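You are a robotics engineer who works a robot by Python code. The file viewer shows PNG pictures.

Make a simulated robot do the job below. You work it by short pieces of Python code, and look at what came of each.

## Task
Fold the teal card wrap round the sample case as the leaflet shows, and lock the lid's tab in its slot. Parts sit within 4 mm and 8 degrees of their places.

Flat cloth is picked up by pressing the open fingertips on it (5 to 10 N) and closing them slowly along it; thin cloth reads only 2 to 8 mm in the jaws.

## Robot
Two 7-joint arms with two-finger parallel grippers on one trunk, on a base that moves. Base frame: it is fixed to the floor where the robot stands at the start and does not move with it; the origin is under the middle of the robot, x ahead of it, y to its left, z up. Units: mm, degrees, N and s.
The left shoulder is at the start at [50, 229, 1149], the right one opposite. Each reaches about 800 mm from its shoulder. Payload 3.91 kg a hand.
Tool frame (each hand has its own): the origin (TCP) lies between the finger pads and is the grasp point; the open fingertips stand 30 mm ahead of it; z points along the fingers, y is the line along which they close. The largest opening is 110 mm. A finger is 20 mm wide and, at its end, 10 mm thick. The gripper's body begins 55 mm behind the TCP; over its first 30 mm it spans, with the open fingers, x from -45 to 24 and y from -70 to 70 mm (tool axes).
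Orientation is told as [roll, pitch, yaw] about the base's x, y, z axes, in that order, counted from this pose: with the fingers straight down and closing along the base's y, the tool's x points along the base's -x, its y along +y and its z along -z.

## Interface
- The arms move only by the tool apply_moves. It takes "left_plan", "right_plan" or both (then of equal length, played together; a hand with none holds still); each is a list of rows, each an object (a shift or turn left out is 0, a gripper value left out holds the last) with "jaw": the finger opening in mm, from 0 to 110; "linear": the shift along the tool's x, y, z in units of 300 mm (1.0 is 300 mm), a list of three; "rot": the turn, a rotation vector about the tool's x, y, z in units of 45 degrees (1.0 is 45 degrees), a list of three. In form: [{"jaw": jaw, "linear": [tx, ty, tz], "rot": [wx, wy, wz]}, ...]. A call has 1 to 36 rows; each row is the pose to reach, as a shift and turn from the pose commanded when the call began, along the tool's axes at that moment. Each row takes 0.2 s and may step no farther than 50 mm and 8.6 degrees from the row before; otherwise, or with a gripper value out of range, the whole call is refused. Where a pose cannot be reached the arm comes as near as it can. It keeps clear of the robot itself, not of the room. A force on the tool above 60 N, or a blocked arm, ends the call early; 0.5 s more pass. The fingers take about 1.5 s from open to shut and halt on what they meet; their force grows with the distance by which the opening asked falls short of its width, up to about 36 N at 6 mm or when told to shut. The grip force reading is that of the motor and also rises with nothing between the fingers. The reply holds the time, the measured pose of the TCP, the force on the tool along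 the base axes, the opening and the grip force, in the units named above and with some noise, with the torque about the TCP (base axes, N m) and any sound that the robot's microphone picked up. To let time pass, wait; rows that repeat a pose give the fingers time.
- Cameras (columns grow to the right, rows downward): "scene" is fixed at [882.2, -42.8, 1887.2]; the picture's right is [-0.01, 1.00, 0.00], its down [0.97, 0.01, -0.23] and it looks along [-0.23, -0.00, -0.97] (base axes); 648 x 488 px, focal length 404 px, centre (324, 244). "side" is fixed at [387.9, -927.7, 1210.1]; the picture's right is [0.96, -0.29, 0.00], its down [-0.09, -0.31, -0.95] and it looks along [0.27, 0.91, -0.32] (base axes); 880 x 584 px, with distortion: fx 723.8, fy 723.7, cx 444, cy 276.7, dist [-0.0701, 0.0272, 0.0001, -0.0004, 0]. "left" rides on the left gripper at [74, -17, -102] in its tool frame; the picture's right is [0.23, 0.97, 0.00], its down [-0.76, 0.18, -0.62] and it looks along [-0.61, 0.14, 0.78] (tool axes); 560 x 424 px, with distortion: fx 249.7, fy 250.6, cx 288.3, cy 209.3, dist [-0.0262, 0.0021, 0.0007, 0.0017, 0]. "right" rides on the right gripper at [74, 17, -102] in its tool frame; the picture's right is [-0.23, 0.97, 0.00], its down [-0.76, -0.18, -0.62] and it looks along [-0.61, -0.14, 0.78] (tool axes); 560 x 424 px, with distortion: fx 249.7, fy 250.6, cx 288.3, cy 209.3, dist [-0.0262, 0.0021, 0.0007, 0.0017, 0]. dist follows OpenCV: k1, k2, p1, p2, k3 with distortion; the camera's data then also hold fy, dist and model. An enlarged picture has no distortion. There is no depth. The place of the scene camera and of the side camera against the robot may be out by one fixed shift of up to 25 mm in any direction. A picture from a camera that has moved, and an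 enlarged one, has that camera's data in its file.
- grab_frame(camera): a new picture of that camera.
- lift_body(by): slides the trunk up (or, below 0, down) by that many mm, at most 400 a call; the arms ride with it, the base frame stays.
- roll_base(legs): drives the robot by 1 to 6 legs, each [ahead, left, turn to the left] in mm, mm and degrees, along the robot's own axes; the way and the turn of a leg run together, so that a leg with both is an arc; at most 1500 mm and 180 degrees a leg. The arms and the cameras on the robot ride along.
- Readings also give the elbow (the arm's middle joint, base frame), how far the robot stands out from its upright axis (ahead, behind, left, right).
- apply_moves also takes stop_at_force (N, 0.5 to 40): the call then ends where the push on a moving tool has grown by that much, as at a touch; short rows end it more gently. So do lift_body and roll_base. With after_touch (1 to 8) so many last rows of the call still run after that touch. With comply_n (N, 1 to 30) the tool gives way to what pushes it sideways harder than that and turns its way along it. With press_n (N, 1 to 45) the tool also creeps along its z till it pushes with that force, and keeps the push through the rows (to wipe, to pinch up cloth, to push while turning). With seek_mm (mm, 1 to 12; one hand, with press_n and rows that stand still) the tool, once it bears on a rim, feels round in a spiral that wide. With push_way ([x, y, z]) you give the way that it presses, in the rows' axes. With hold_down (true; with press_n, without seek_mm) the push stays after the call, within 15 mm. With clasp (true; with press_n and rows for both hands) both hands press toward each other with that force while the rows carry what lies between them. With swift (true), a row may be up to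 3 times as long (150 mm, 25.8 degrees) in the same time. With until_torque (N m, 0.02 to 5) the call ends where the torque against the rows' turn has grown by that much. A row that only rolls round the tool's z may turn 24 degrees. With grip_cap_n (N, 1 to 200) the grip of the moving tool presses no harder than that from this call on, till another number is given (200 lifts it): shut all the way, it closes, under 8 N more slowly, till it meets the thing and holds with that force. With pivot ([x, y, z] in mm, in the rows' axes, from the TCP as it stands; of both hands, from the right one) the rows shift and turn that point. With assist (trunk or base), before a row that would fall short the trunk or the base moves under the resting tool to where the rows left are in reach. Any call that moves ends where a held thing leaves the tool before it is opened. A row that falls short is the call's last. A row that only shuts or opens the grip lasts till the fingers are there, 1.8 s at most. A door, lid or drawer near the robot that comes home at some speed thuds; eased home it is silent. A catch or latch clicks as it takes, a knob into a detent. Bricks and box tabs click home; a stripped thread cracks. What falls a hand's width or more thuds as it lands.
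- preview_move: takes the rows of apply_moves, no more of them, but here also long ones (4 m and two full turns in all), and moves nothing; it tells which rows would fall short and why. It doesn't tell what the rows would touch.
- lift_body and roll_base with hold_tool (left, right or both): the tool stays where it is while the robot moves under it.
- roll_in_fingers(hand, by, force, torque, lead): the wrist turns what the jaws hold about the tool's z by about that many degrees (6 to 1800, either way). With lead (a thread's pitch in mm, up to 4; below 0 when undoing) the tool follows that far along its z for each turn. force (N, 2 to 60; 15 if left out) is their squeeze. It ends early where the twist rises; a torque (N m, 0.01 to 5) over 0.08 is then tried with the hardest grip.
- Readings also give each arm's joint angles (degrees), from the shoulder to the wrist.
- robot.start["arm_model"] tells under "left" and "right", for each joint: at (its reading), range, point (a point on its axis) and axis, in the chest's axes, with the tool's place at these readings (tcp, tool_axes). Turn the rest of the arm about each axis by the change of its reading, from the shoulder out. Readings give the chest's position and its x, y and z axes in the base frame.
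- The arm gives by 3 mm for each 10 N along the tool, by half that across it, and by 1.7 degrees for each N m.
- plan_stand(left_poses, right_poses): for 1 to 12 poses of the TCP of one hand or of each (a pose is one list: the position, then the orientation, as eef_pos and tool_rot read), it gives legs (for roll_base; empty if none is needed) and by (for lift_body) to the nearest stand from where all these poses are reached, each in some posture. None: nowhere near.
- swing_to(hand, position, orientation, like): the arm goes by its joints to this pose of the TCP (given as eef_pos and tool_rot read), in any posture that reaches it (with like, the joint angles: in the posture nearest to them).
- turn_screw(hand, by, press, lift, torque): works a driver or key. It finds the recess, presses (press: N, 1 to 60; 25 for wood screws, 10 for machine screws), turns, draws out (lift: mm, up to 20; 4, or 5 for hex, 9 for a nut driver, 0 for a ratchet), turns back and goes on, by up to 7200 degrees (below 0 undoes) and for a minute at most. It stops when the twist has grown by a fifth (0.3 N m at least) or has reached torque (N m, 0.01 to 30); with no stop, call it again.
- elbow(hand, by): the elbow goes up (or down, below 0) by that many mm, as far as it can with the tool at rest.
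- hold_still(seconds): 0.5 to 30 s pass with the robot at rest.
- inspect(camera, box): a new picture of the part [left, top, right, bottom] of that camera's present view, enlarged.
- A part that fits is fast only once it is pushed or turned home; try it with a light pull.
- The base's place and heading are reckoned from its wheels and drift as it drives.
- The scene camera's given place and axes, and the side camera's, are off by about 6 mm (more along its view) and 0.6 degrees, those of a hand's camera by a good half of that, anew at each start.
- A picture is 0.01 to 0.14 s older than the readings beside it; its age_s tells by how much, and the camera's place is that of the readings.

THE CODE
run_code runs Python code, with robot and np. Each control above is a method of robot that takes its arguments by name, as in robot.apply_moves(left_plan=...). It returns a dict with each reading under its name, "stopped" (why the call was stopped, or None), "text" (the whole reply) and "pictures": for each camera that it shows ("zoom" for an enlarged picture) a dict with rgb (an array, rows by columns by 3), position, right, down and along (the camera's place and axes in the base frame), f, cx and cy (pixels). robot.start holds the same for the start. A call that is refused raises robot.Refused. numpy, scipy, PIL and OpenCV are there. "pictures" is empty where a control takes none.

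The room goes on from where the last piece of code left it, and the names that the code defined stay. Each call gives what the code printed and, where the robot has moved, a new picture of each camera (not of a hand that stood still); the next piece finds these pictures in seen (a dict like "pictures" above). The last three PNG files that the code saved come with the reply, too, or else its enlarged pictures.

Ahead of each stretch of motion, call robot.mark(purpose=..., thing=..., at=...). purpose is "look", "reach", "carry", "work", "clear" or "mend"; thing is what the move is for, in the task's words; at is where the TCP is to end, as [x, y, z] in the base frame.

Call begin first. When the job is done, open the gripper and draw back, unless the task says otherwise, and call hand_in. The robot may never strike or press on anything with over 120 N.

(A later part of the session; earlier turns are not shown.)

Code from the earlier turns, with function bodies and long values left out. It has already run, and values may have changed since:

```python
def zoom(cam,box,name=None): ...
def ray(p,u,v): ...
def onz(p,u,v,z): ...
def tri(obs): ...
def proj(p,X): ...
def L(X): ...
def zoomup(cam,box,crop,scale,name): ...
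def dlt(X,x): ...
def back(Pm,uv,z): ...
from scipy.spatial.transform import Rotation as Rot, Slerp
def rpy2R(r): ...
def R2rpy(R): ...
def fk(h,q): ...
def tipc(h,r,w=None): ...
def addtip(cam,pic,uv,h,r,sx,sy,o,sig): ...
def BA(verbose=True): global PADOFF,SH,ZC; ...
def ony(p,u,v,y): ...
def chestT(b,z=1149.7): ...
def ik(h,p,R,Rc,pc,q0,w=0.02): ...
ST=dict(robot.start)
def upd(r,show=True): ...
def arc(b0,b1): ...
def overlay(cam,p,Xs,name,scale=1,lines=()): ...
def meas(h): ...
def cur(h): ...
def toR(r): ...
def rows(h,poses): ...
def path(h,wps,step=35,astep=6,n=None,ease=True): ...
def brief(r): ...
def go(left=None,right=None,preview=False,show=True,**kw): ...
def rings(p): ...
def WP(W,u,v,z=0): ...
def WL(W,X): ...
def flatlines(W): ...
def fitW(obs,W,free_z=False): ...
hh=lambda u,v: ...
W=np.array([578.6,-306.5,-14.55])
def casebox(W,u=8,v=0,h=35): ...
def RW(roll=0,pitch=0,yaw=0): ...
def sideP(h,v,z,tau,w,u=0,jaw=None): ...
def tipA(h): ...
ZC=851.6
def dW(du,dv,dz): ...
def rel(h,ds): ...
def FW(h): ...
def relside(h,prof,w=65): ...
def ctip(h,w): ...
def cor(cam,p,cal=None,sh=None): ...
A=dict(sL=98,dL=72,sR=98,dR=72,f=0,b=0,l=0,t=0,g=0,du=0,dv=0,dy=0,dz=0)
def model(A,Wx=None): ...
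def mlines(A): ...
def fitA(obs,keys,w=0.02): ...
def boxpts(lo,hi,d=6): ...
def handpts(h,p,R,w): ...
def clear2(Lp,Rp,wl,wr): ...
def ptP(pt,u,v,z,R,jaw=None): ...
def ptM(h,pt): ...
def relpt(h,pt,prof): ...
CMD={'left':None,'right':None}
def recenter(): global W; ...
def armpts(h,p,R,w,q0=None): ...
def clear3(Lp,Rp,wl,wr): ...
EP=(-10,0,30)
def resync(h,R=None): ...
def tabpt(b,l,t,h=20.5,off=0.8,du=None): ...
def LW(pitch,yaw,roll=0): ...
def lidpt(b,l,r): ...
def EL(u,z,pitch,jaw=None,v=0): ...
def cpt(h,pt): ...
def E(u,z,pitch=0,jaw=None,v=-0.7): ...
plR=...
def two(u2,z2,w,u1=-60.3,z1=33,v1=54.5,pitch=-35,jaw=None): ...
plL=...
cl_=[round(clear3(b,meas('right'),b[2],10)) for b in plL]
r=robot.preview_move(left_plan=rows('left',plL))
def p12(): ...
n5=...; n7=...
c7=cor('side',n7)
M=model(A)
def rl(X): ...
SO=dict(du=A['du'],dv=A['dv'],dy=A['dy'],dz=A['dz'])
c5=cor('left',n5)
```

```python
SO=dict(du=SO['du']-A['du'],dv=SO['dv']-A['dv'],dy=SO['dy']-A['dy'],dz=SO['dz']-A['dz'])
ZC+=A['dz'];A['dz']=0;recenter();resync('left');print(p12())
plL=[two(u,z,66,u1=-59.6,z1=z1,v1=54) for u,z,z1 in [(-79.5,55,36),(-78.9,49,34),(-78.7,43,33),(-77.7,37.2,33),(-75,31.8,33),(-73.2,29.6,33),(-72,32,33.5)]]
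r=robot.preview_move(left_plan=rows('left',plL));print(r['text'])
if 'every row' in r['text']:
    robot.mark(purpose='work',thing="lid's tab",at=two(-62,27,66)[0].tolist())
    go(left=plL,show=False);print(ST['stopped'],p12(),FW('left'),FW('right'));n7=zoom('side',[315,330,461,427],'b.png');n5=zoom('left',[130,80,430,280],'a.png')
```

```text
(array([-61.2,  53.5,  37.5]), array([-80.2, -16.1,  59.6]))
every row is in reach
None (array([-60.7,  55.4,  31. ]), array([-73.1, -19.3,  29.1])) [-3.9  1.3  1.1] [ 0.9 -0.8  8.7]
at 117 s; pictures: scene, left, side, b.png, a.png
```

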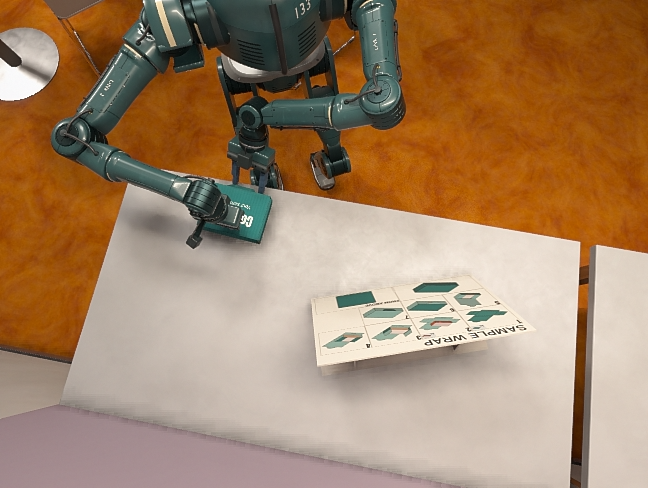

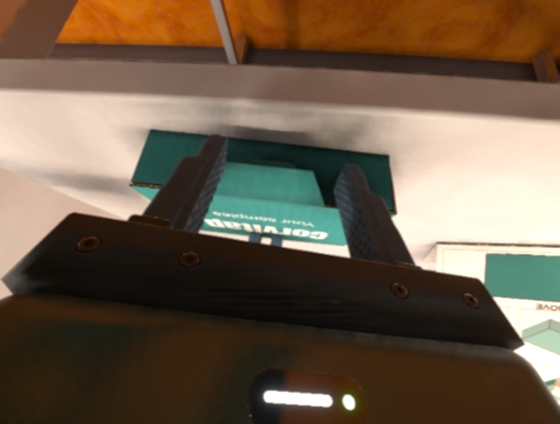

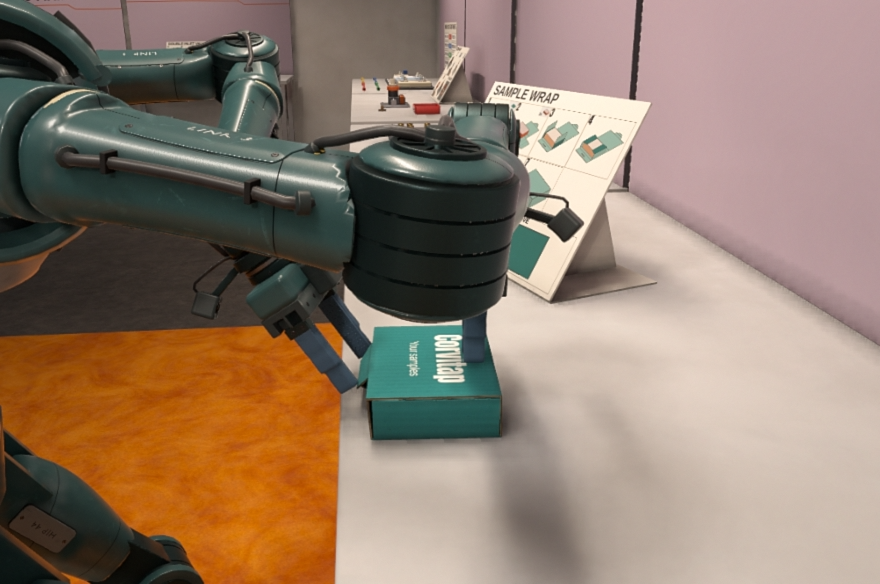

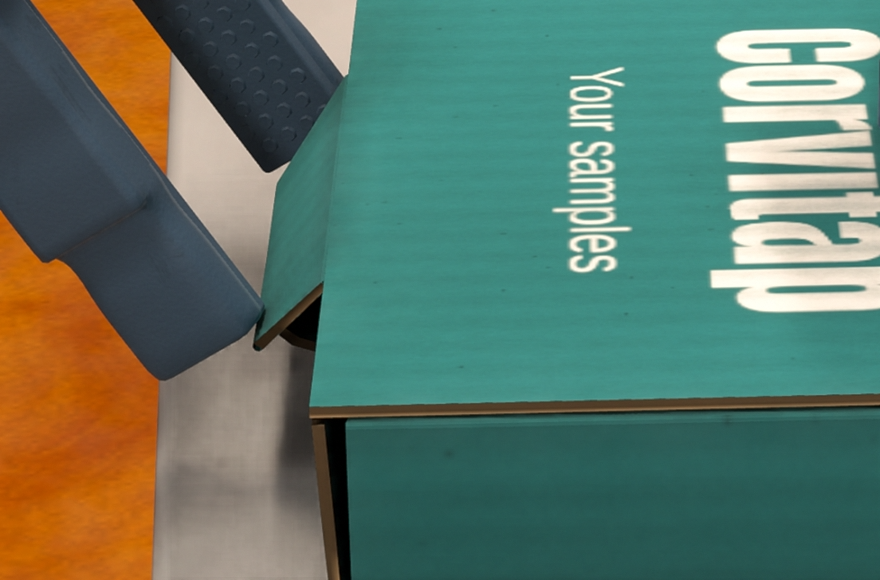

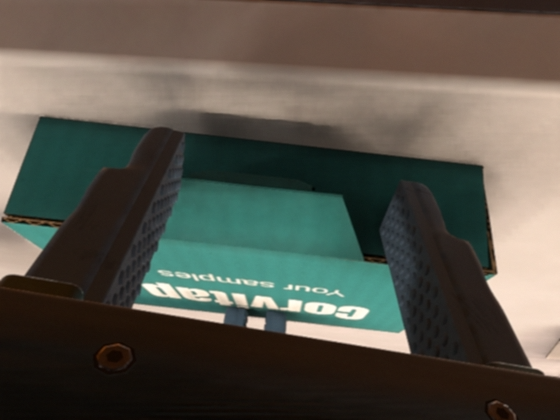

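```python
def sidefit(n,obs,keys):
    c=cor('side',n);sv={k:A[k] for k in SO};A.update(SO);fitA([(c,k,uv) for k,uv in obs],keys,w=0.2);M=model(A)
    print({k:rl((M[k+'L']+M[k+'R'])/2)[::2] for k in('tabh','tab','tip','front','slotlo','slothi')});overlay('side',n,[],'c.png',1,mlines(A));A.update(sv)
A.update(t=50,l=90.7)
sidefit(n7,[('lidR',(310,413)),('tabhR',(323,288)),('tabR',(258,346)),('topFR',(347,424))],['du','dv','l','t'])
plL=[two(-72,z,66,u1=-59.6,z1=z1,v1=54) for z,z1 in [(34,34.5),(36.2,35.5)]]
go(left=plL,show=False);print(ST['stopped'],p12(),FW('left'),FW('right'));n7=zoom('side',[315,330,461,427],'b.png');n5=zoom('left',[130,80,430,280],'a.png')
```

```text
{'du': -0.1, 'dv': 1.9, 'l': 91.1, 't': 51.3} res [ 2.7 -0.1  3.4 -2.7 -1.7  2.6 -4.3  0.2]
{'tabh': array([-62.4,  40.2]), 'tab': array([-74.9,  23.9]), 'tip': array([-64.6,  15.3]), 'front': array([-61.1,  40. ]), 'slotlo': array([-59.9,  16.9]), 'slothi': array([-60.2,  23.7])}
None (array([-62.1,  54.9,  32.9]), array([-74.4, -19.9,  33.4])) [-4.2  0.8 -1.8] [ 2.7 -1.1  6.2]
at 118 s; pictures: scene, side, c.png, b.png, a.png
```

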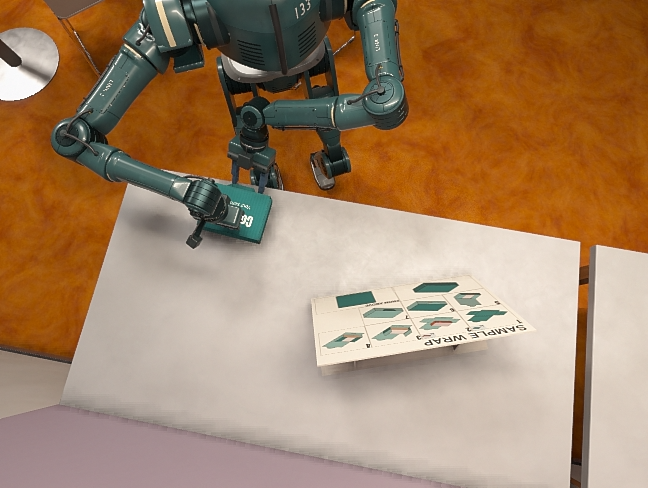

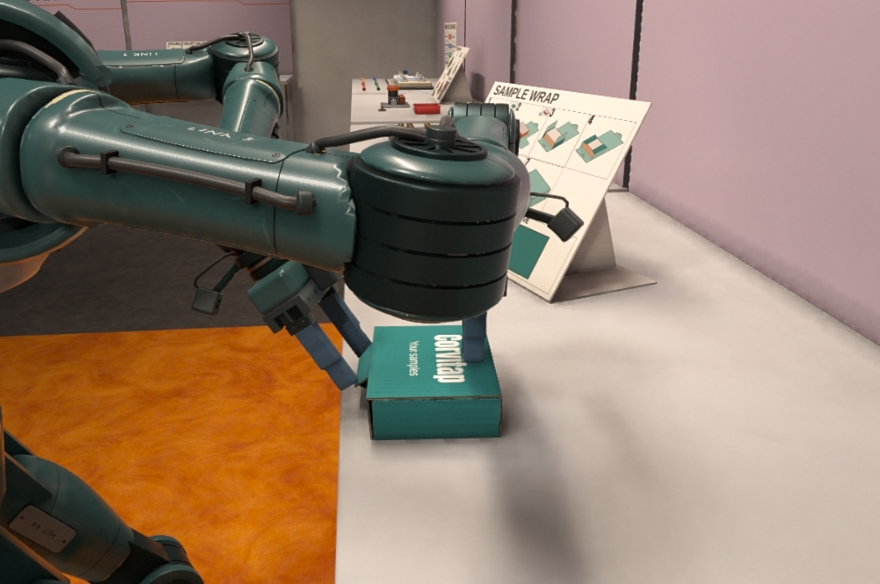

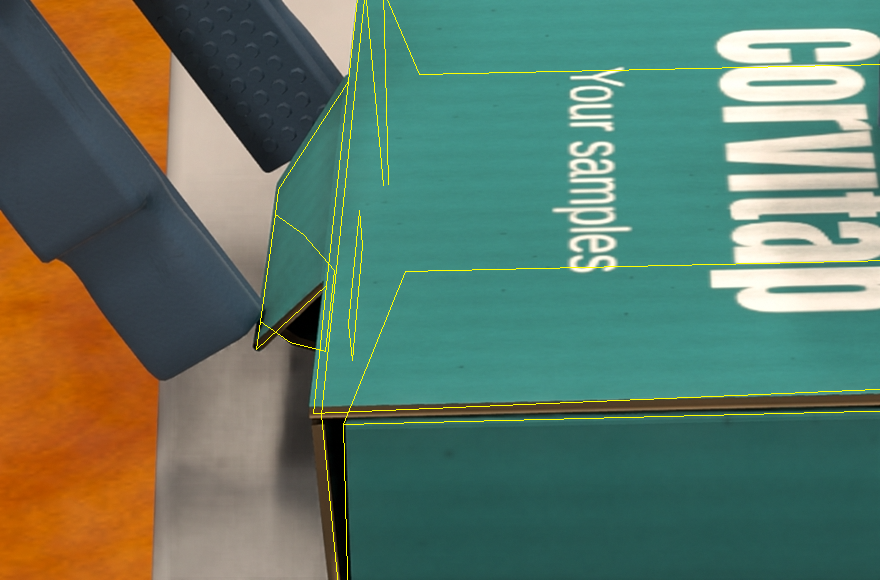

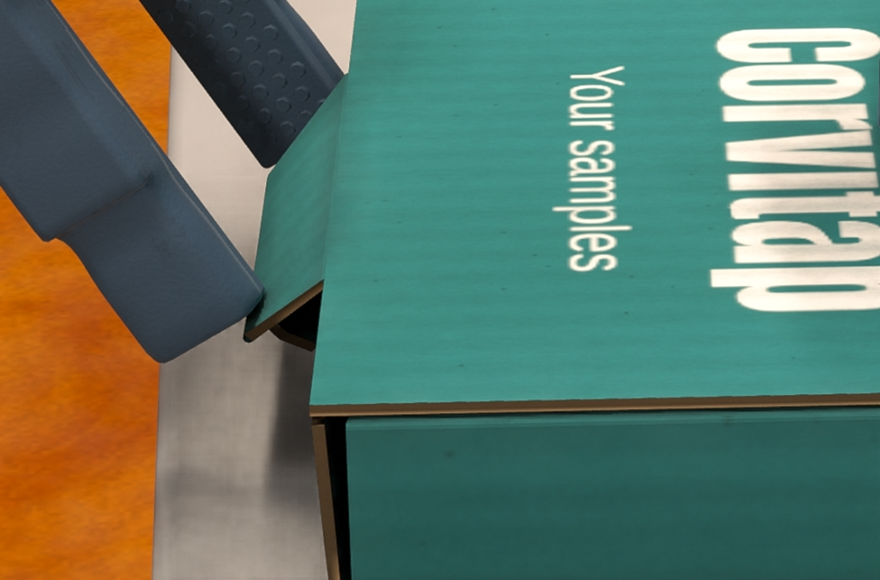

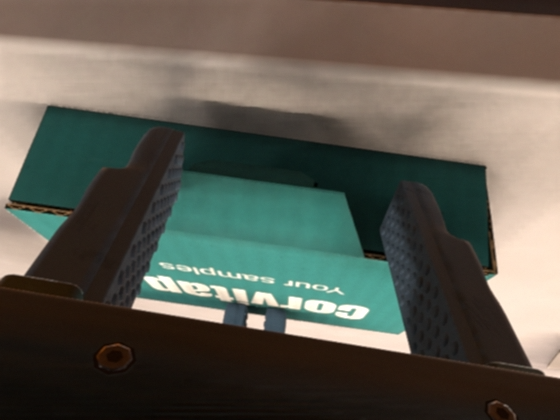

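```python
CMD['right']=None
go(right=relpt('right',(10,0,30),[(0,0.2,1),(0,0.4,2),(0,0.4,2),(0,0.4,2)]),press_n=4,hold_down=True,show=False)
print(ptM('right',(10,0,30)),ST['right_tool_rot'],FW('right'),ST['right_moment'],p12(),FW('left'),ST['left_moment']);n7=zoom('side',[315,330,461,427],'b.png');n8=zoom('side',[310,300,530,446],'a.png')
```

```text
[51.2  0.7 43.9] [0.0, -3.2, 166.2] [ 1.6 -0.5  4. ] [-0.04, -0.1, -0.03] (array([-60.5,  55.3,  31.5]), array([-72.8, -19.5,  31.9])) [-4.7  0.7  0.4] [-0.05, 0.11, -0.01]
at 119 s; pictures: scene, side, b.png, a.png
```

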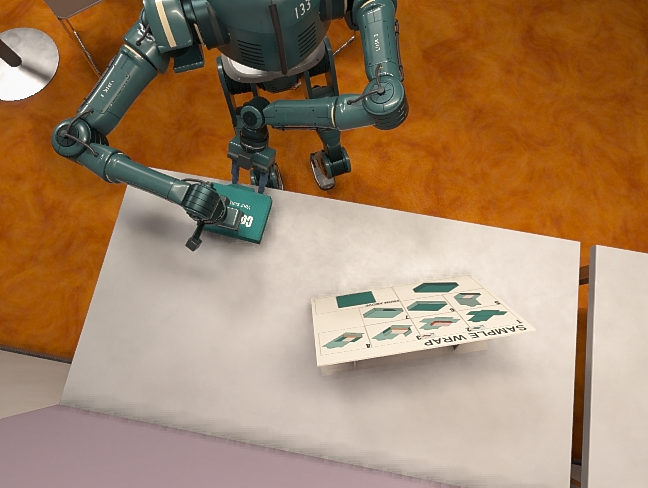

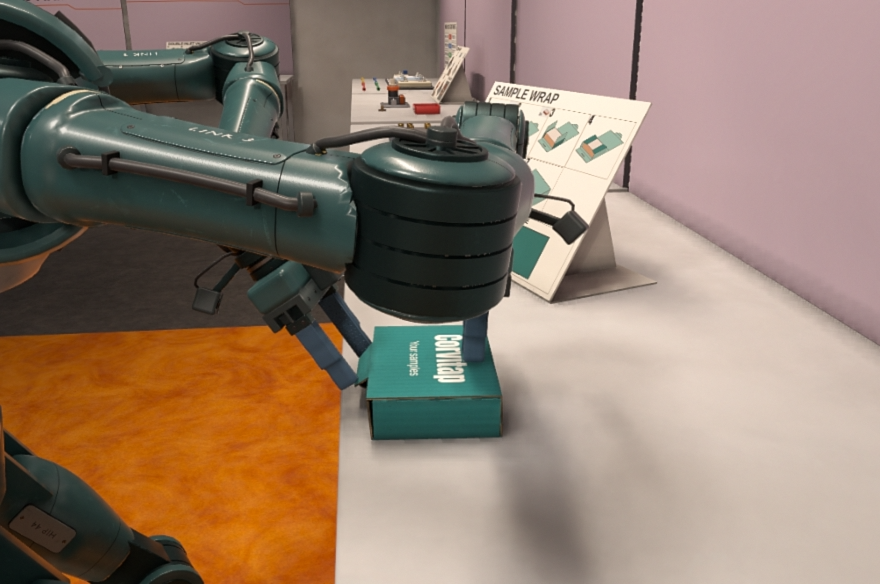

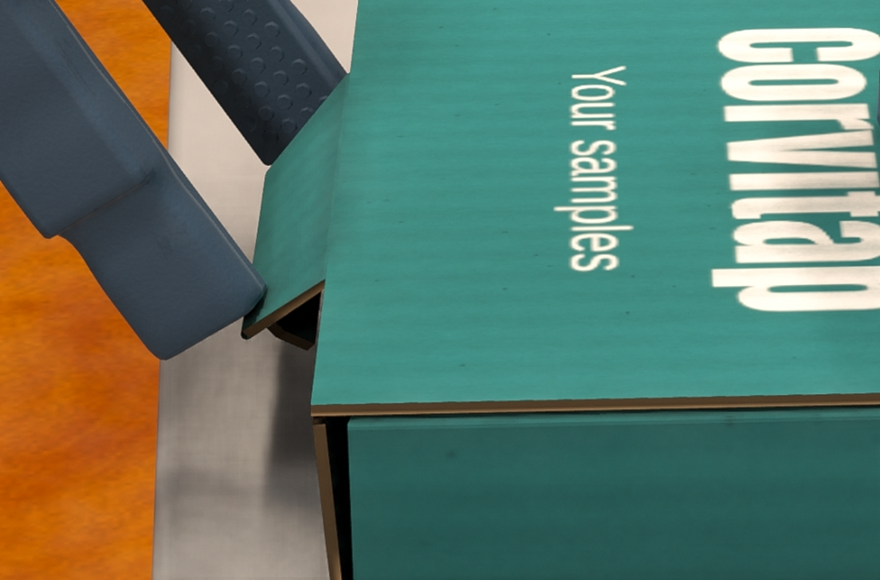

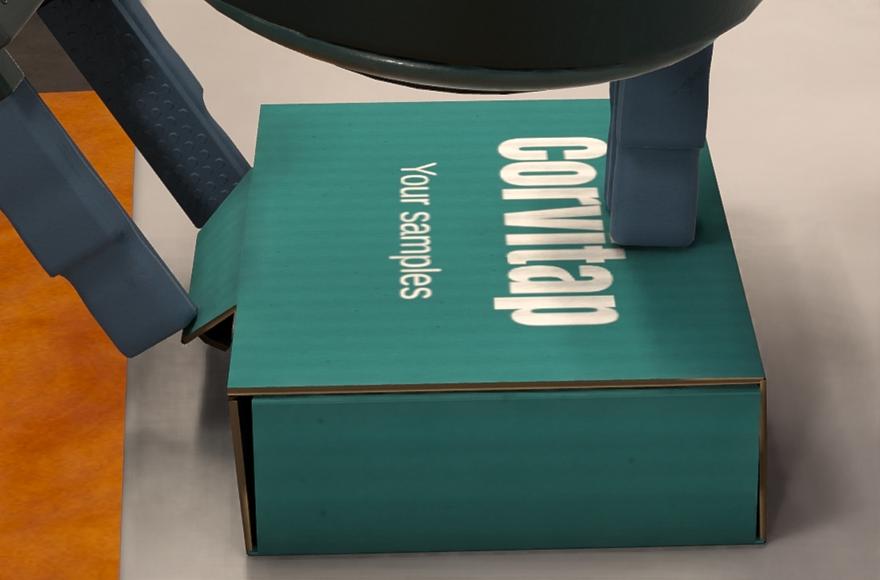

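```python
plL=[two(-73.7,39,66,u1=-61.3,z1=35.3,v1=54),two(-75.5,41.5,66,u1=-63,z1=35,v1=54)]
go(left=plL,show=False);print(ST['stopped'],p12(),FW('left'),FW('right'));n7=zoom('side',[315,345,461,442],'b.png');n5=zoom('left',[130,80,430,280],'a.png')
```

```text
None (array([-62.7,  55.3,  32.5]), array([-74.9, -19.2,  38.5])) [-1.9 -0.6 -0.2] [ 1.6 -0.   4.7]
at 120 s; pictures: scene, left, side, b.png, a.png
```

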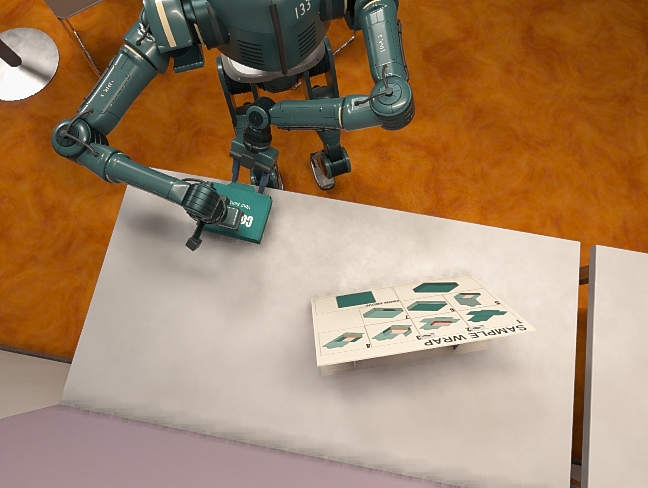

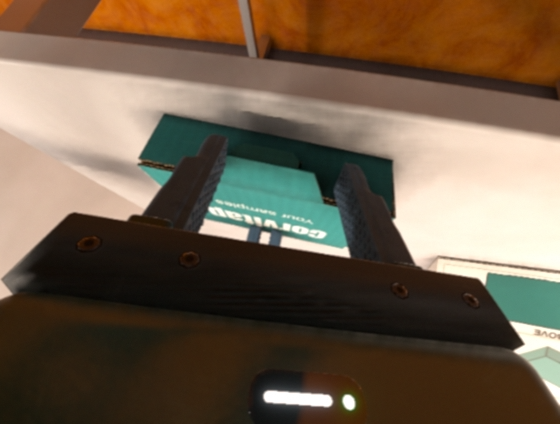

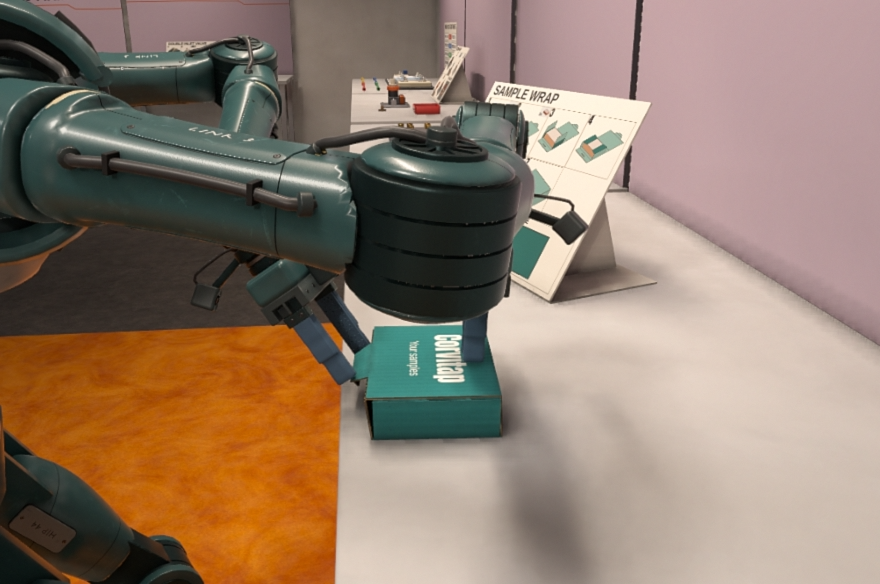

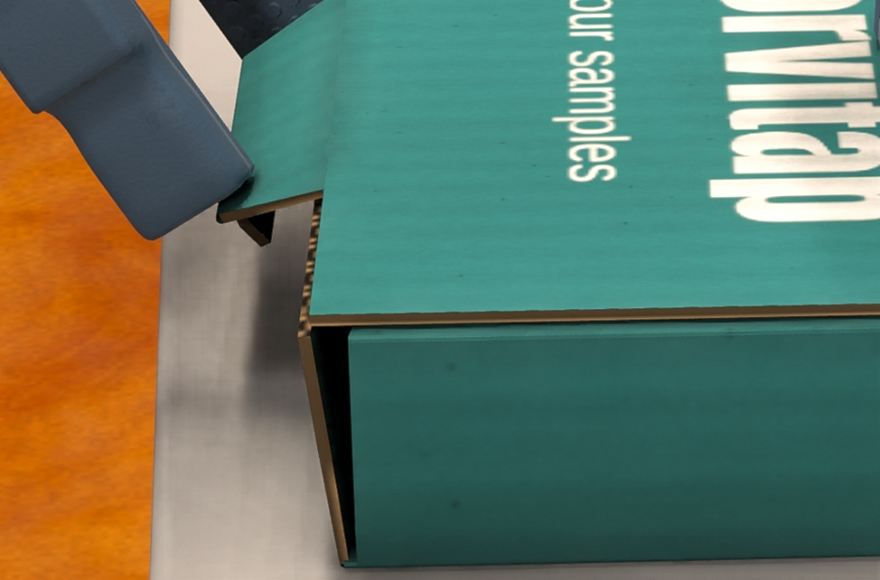

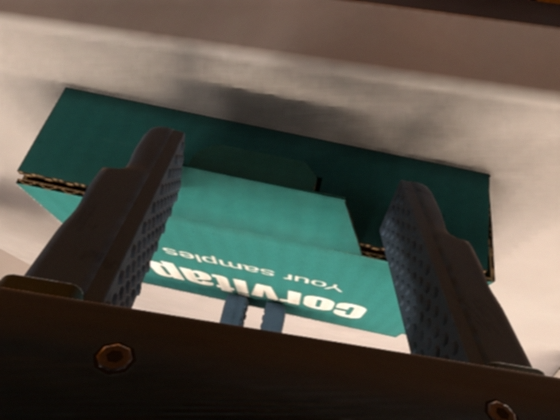

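```python
A.update(t=24,f=83)
sidefit(n7,[('lidR',(310,321)),('tabhR',(323,195)),('tabR',(221,217)),('tipR',(267,243)),('frontR',(303,336)),('fhR',(345,562))],['du','dv','b','l','t','g','f'])
plL=[two(-76.8,43.5,66,u1=-64.5,z1=35,v1=54),two(-77.8,45.3,66,u1=-66,z1=35,v1=54)]
go(left=plL,show=False);print(ST['stopped'],p12(),FW('left'),FW('right'));n7=zoom('side',[315,345,461,442],'b.png');n5=zoom('left',[130,80,430,280],'a.png')
```

```text
{'du': 0.1, 'dv': -0.2, 'b': 90.4, 'l': 89.9, 't': 27.2, 'g': 90.8, 'f': 82.8} res [ 1.2 -0.2  2.1 -1.9 -2.6  3.5 -0.8 -1.4 -0.5 -3.5  0.5  3.1]
{'tabh': array([-62.7,  41.7]), 'tab': array([-80.9,  32.2]), 'tip': array([-74.5,  20.4]), 'front': array([-64.1,  39.8]), 'slotlo': array([-61.2,  16.8]), 'slothi': array([-62.1,  23.5])}
None (array([-65.2,  55. ,  31.3]), array([-76.9, -19.1,  41.7])) [ 0.   0.6 -1. ] [0.4 0.8 2. ]
at 121 s; pictures: scene, left, side, c.png, b.png, a.png
```

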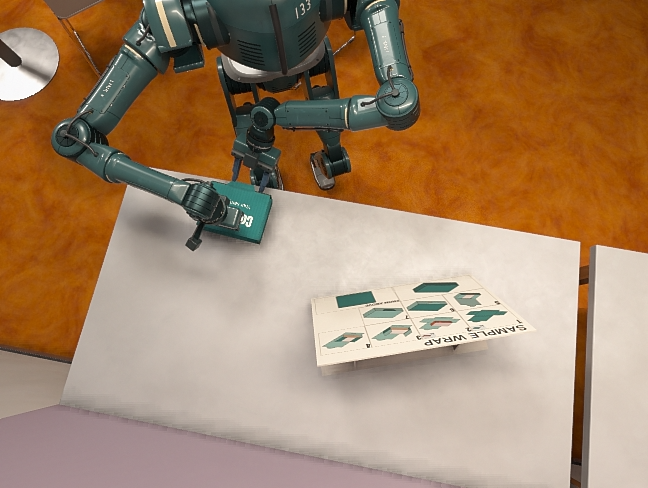

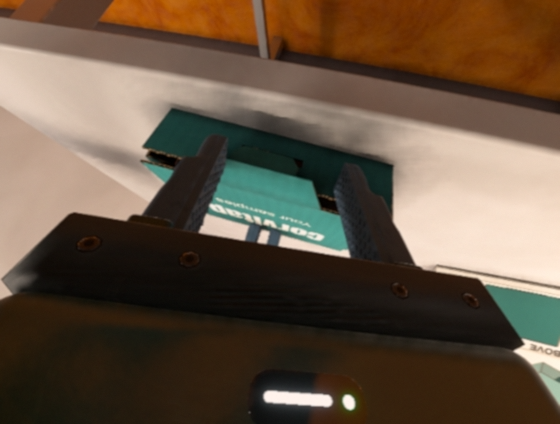

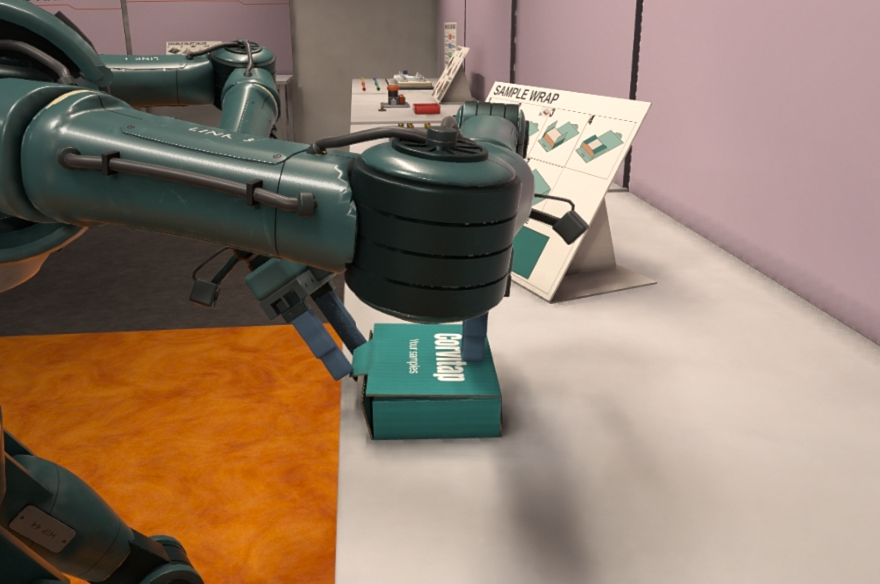

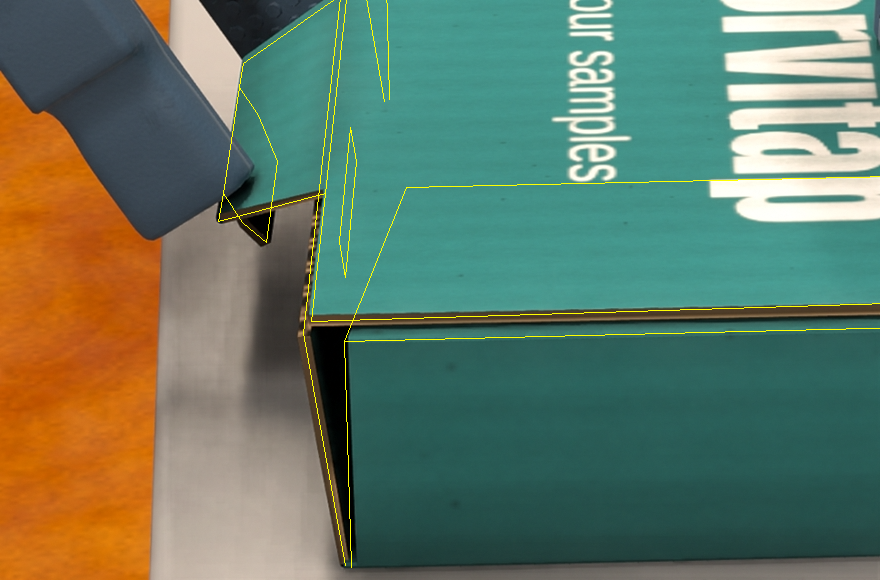

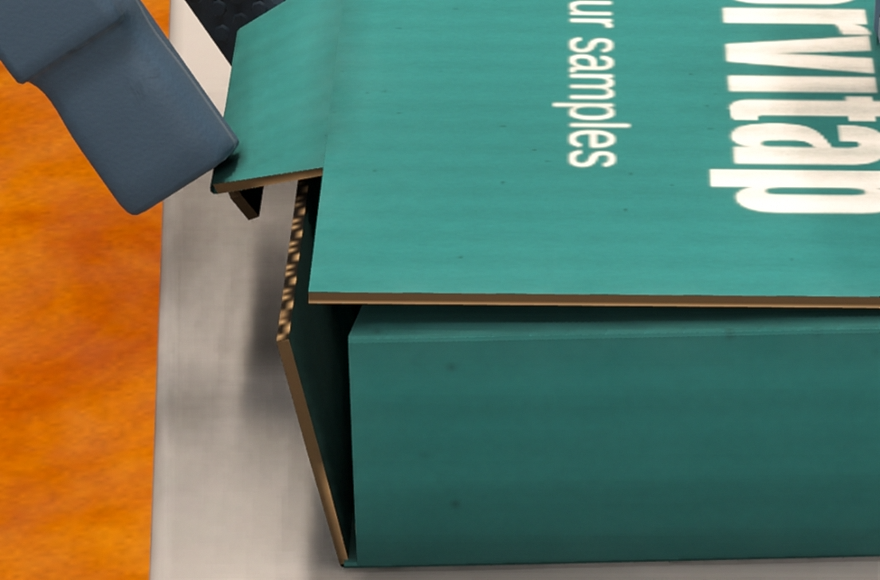

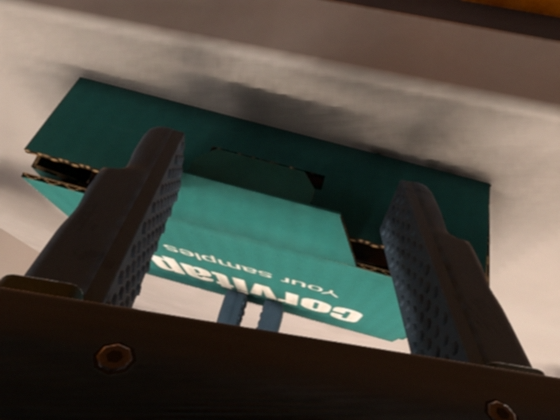

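```python
CMD['right']=None
go(right=rel('right',[(0,0,-0.6),(0,0,-1.1),(0,0,-1.1)]),press_n=7,hold_down=True,show=False);print(FW('right'))
plL=[two(u,z,66,u1=u1,z1=35,v1=54) for u,z,u1 in [(-76.6,42,-66),(-75.3,39.2,-66),(-72.8,37.2,-65.7),(-70.8,36.1,-65.4),(-68.8,35,-65)]]
go(left=plL);print(p12(),FW('left'),FW('right'));n7=zoom('side',[315,345,461,442],'b.png');n5=zoom('left',[200,110,380,246],'a.png')
```

```text
[0.4 0.8 7. ]
t 123.1 stopped: None
  left [467.9, -264.9, 903.7] [0.0, -34.6, -17.1] F [-3.0, 1.3, 2.5] M [-0.04, 0.04, -0.1] w 65.6 0.0 q [92.0, -9.2, -107.7, 108.6, -130.2, 73.0, -83.3]
  right [595.4, -309.9, 925.1] [0.0, -3.1, 166.2] F [1.9, 0.6, 7.4] M [-0.03, -0.11, -0.01] w 9.8 0.0 q [78.1, 53.5, -81.1, 106.4, -93.8, 91.7, 81.7]
  > left joints allow a turn about the tool's z of: [100.0, -290.0]
(array([-64.2,  54.8,  34. ]), array([-68.4, -20.7,  34. ])) [-3.2  0.5  2.5] [1.7 1.  7.4]
at 123 s; pictures: scene, left, side, b.png, a.png
```

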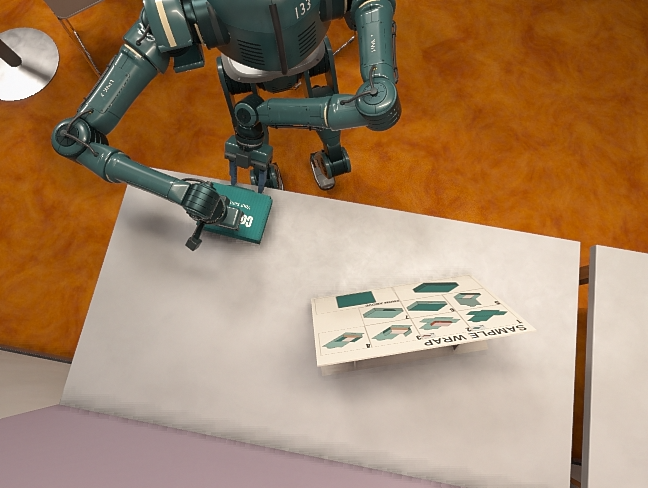

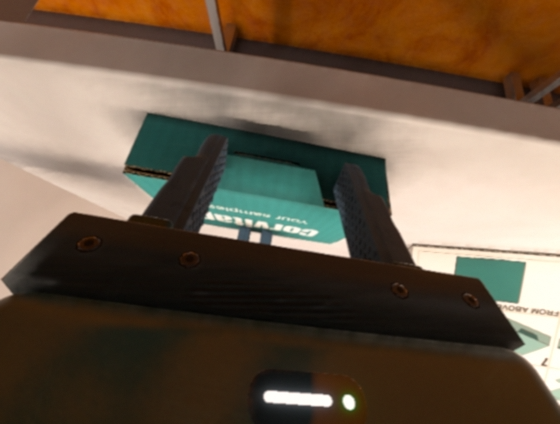

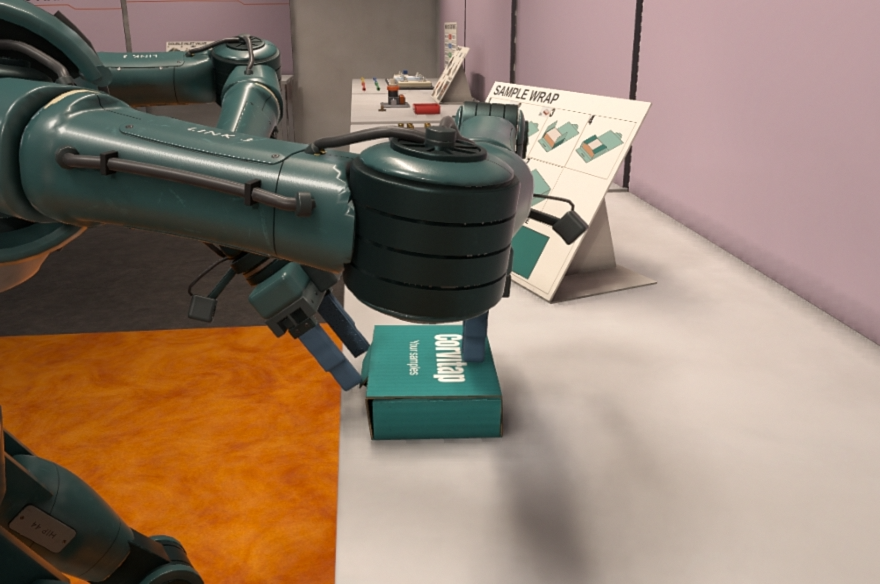

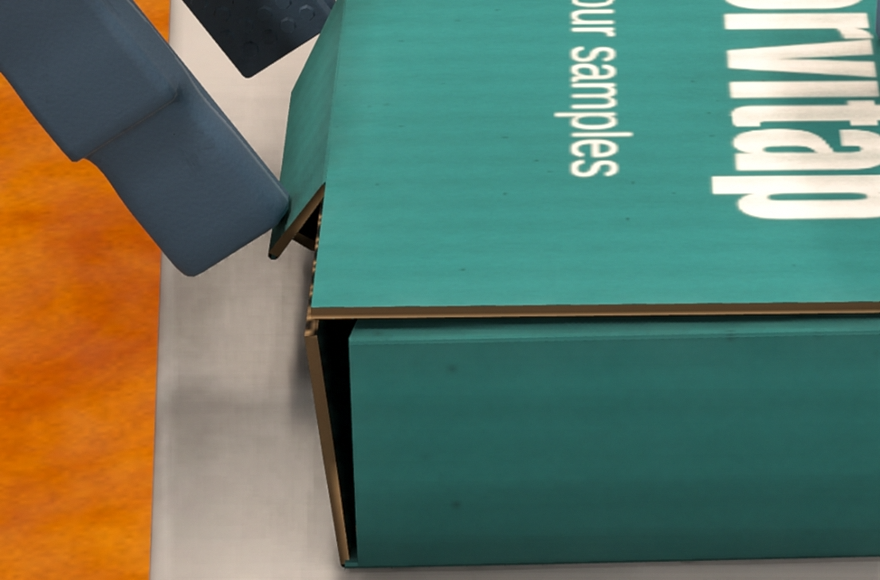

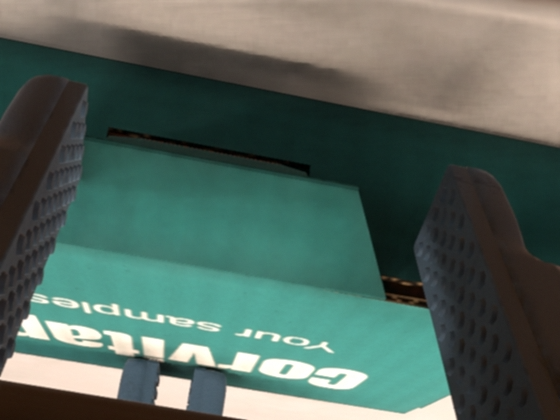

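```python
plL=[two(u,z,66,u1=u1,z1=z1,v1=54.5) for u,z,u1,z1 in [(-66.8,33.6,-64.3,34),(-64.8,32.4,-63.5,33),(-62.8,31.6,-62.7,32),(-61,31.2,-62,31.5)]]
go(left=plL);print(p12(),FW('left'),FW('right'));n7=zoom('side',[315,345,461,442],'b.png');n5=zoom('left',[200,110,380,246],'a.png')
```

```text
t 124.1 stopped: None
  left [470.8, -268.1, 898.4] [0.7, -34.6, -14.3] F [-4.7, 1.5, 0.5] M [-0.02, 0.12, -0.2] w 66.2 0.5 q [91.3, -11.1, -108.0, 106.5, -130.0, 74.9, -81.2]
  right [595.9, -310.2, 925.0] [0.0, -3.1, 166.2] F [3.0, -0.5, 6.4] M [-0.05, -0.11, 0.05] w 9.9 0.2 q [78.1, 53.5, -81.1, 106.3, -93.8, 91.6, 81.6]
  > left joints allow a turn about the tool's z of: [100.0, -290.0]
  > heard: click
(array([-63. ,  54.3,  29.2]), array([-62.9, -21.9,  28.4])) [-4.9  0.3  0.5] [3.  0.2 6.4]
at 124 s; pictures: scene, left, side, b.png, a.png
```

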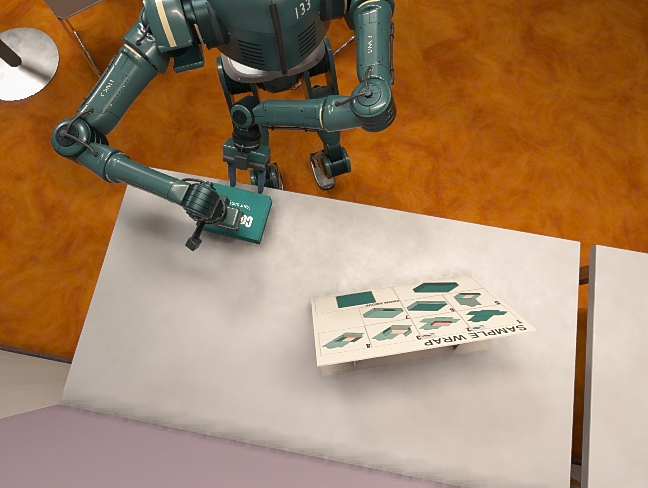

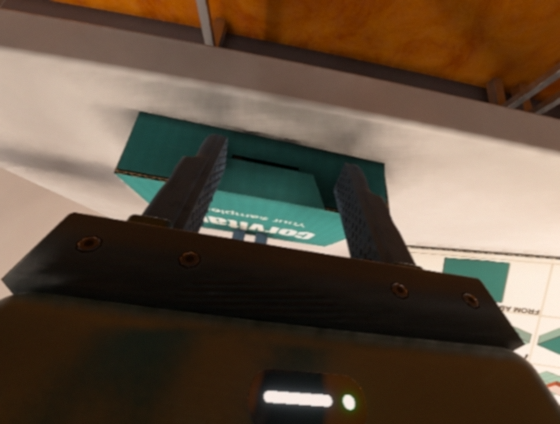

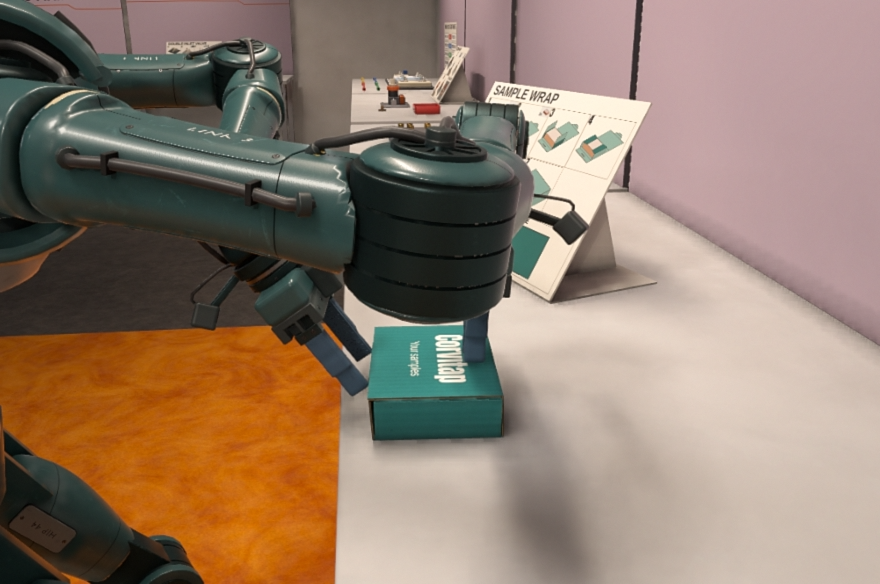

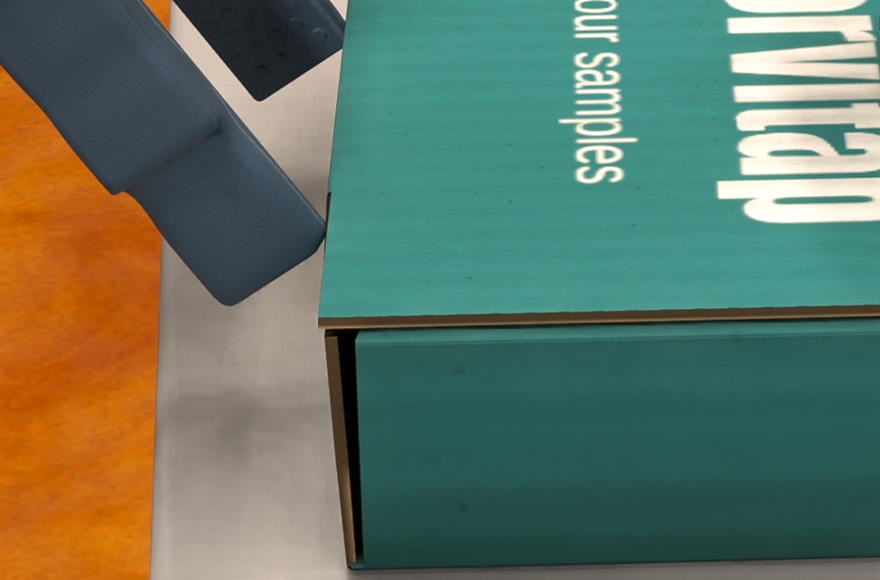

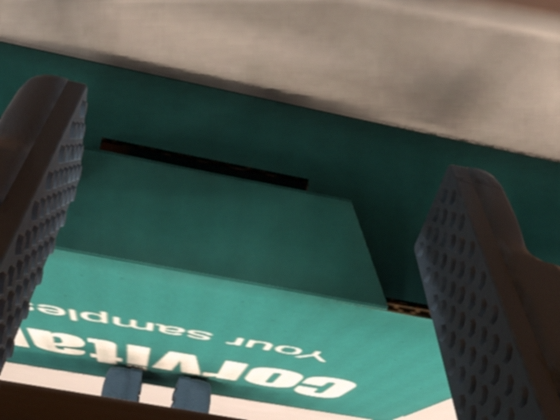

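```python
robot.mark(purpose='clear',thing="lid's tab",at=(cur('left')[0]+dW(-16,0,0)).tolist())
go(left=rel('left',[(-2,0,0),(-6,0,0),(-11,0,0),(-16,0,0)]));n7=zoom('side',[330,320,540,460],'b.png');n5=zoom('left',[110,80,410,280],'a.png')
```

```text
t 125.2 stopped: None
  left [458.8, -262.7, 898.5] [0.5, -34.8, -13.5] F [-0.2, 0.1, 0.6] M [-0.02, 0.02, 0.01] w 66.1 0.0 q [91.3, -11.1, -108.2, 109.1, -130.8, 76.9, -78.3]
  right [595.9, -310.2, 925.0] [0.0, -3.1, 166.2] F [1.7, 0.4, 7.4] M [-0.01, -0.16, 0.02] w 9.9 0.0 q [78.1, 53.5, -81.1, 106.4, -93.8, 91.7, 81.7]
  > left joints allow a turn about the tool's z of: [110.0, -290.0]
at 125 s; pictures: scene, left, side, b.png, a.png
```

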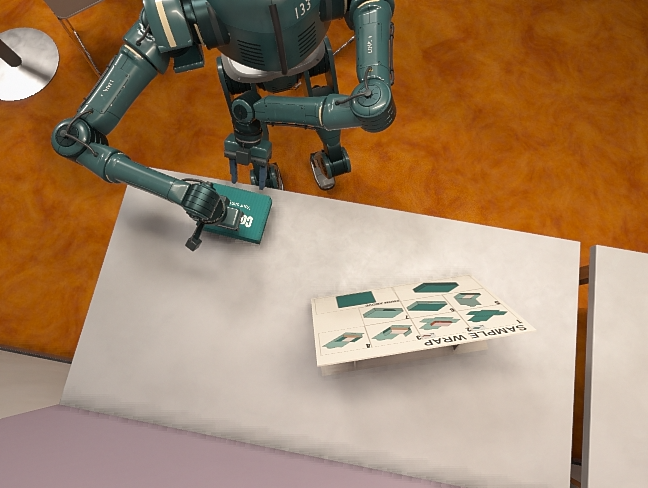

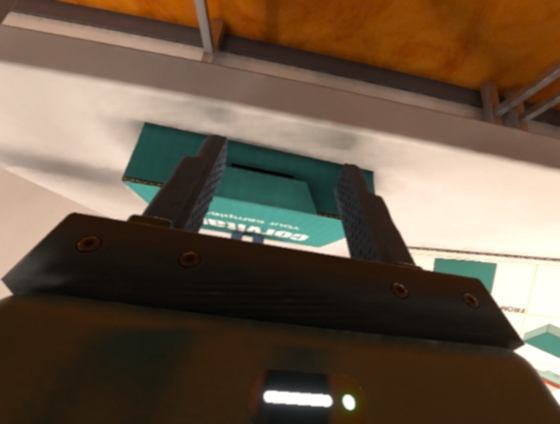

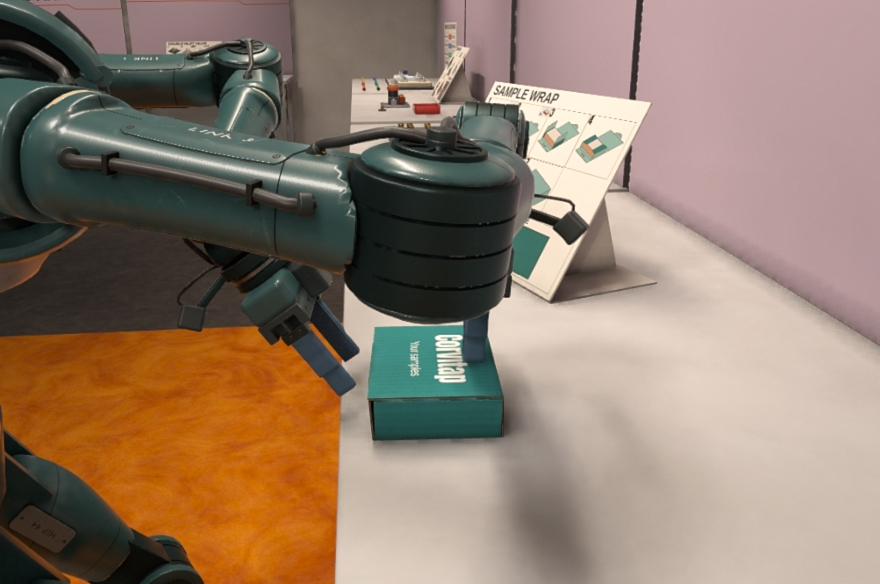

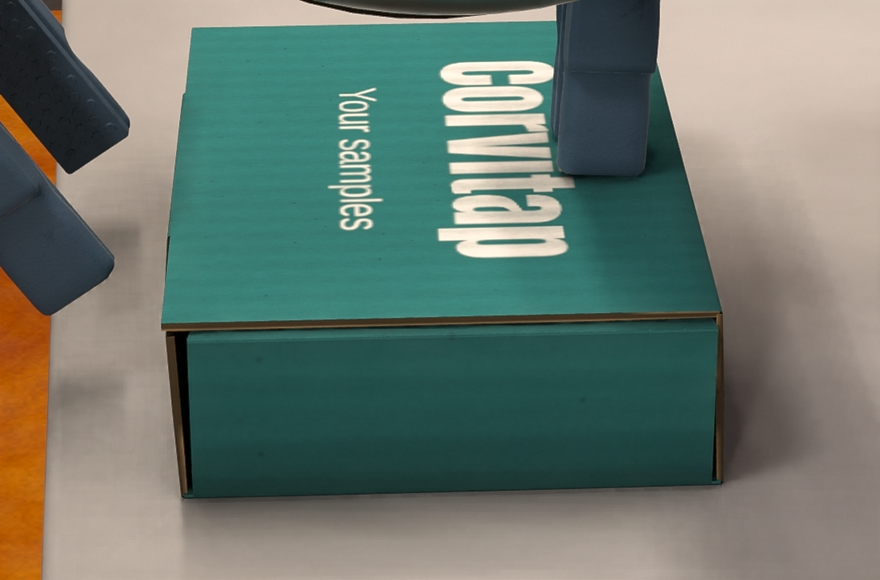

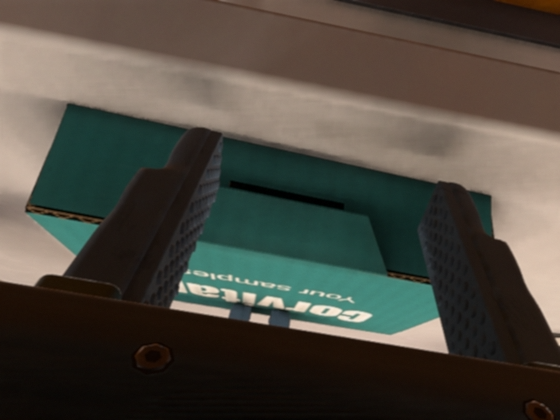

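```python
resync('right',R=meas('right')[1]);p,R=cur('right');pl_,Rl=cur('left')
plR=[(p+dW(0,0,3),R),(p+dW(0,0,9),R)]+[(p+dW(a,b,c),R,110) for a,b,c in [(2,-2,20),(8,-10,36),(18,-26,54),(30,-48,70),(42,-72,82),(52,-94,90),(58,-108,94)]]
plL=[(pl_+dW(-10*f,50*f,70*f),Rl,110) for f in (0.03,0.1,0.2,0.35,0.5,0.65,0.8,0.92,1)]
r=go(left=plL,right=plR,preview=True)
if 'every row' in r['text']:
    robot.mark(purpose='clear',thing="teal card wrap",at=plR[-1][0].tolist())
    go(left=plL,right=plR)
    n7=zoom('side',[330,310,540,450],'b.png');n9=zoom('scene',[180,172,288,253],'c.png');n5=zoom('left',[60,40,360,240],'a.png')
```

```text
every row is in reach
t 128.1 stopped: None
  left [460.7, -213.5, 969.2] [0.5, -34.8, -13.6] F [-0.7, 0.6, 0.1] M [0.01, -0.02, 0.01] w 110.2 0.0 q [99.5, 0.4, -100.7, 119.5, -122.5, 78.4, -83.0]
  right [623.7, -427.8, 1016.7] [0.0, -3.3, 166.2] F [-0.4, 0.2, 0.2] M [-0.03, -0.04, 0.01] w 109.6 0.0 q [85.6, 67.6, -73.9, 101.2, -86.3, 103.6, 63.7]
  > left joints allow a turn about the tool's z of: [110.0, -300.0]
  > right joints allow a turn about the tool's z of: [100.0, -230.0]
at 128 s; pictures: scene, right, left, side, b.png, c.png, a.png
```

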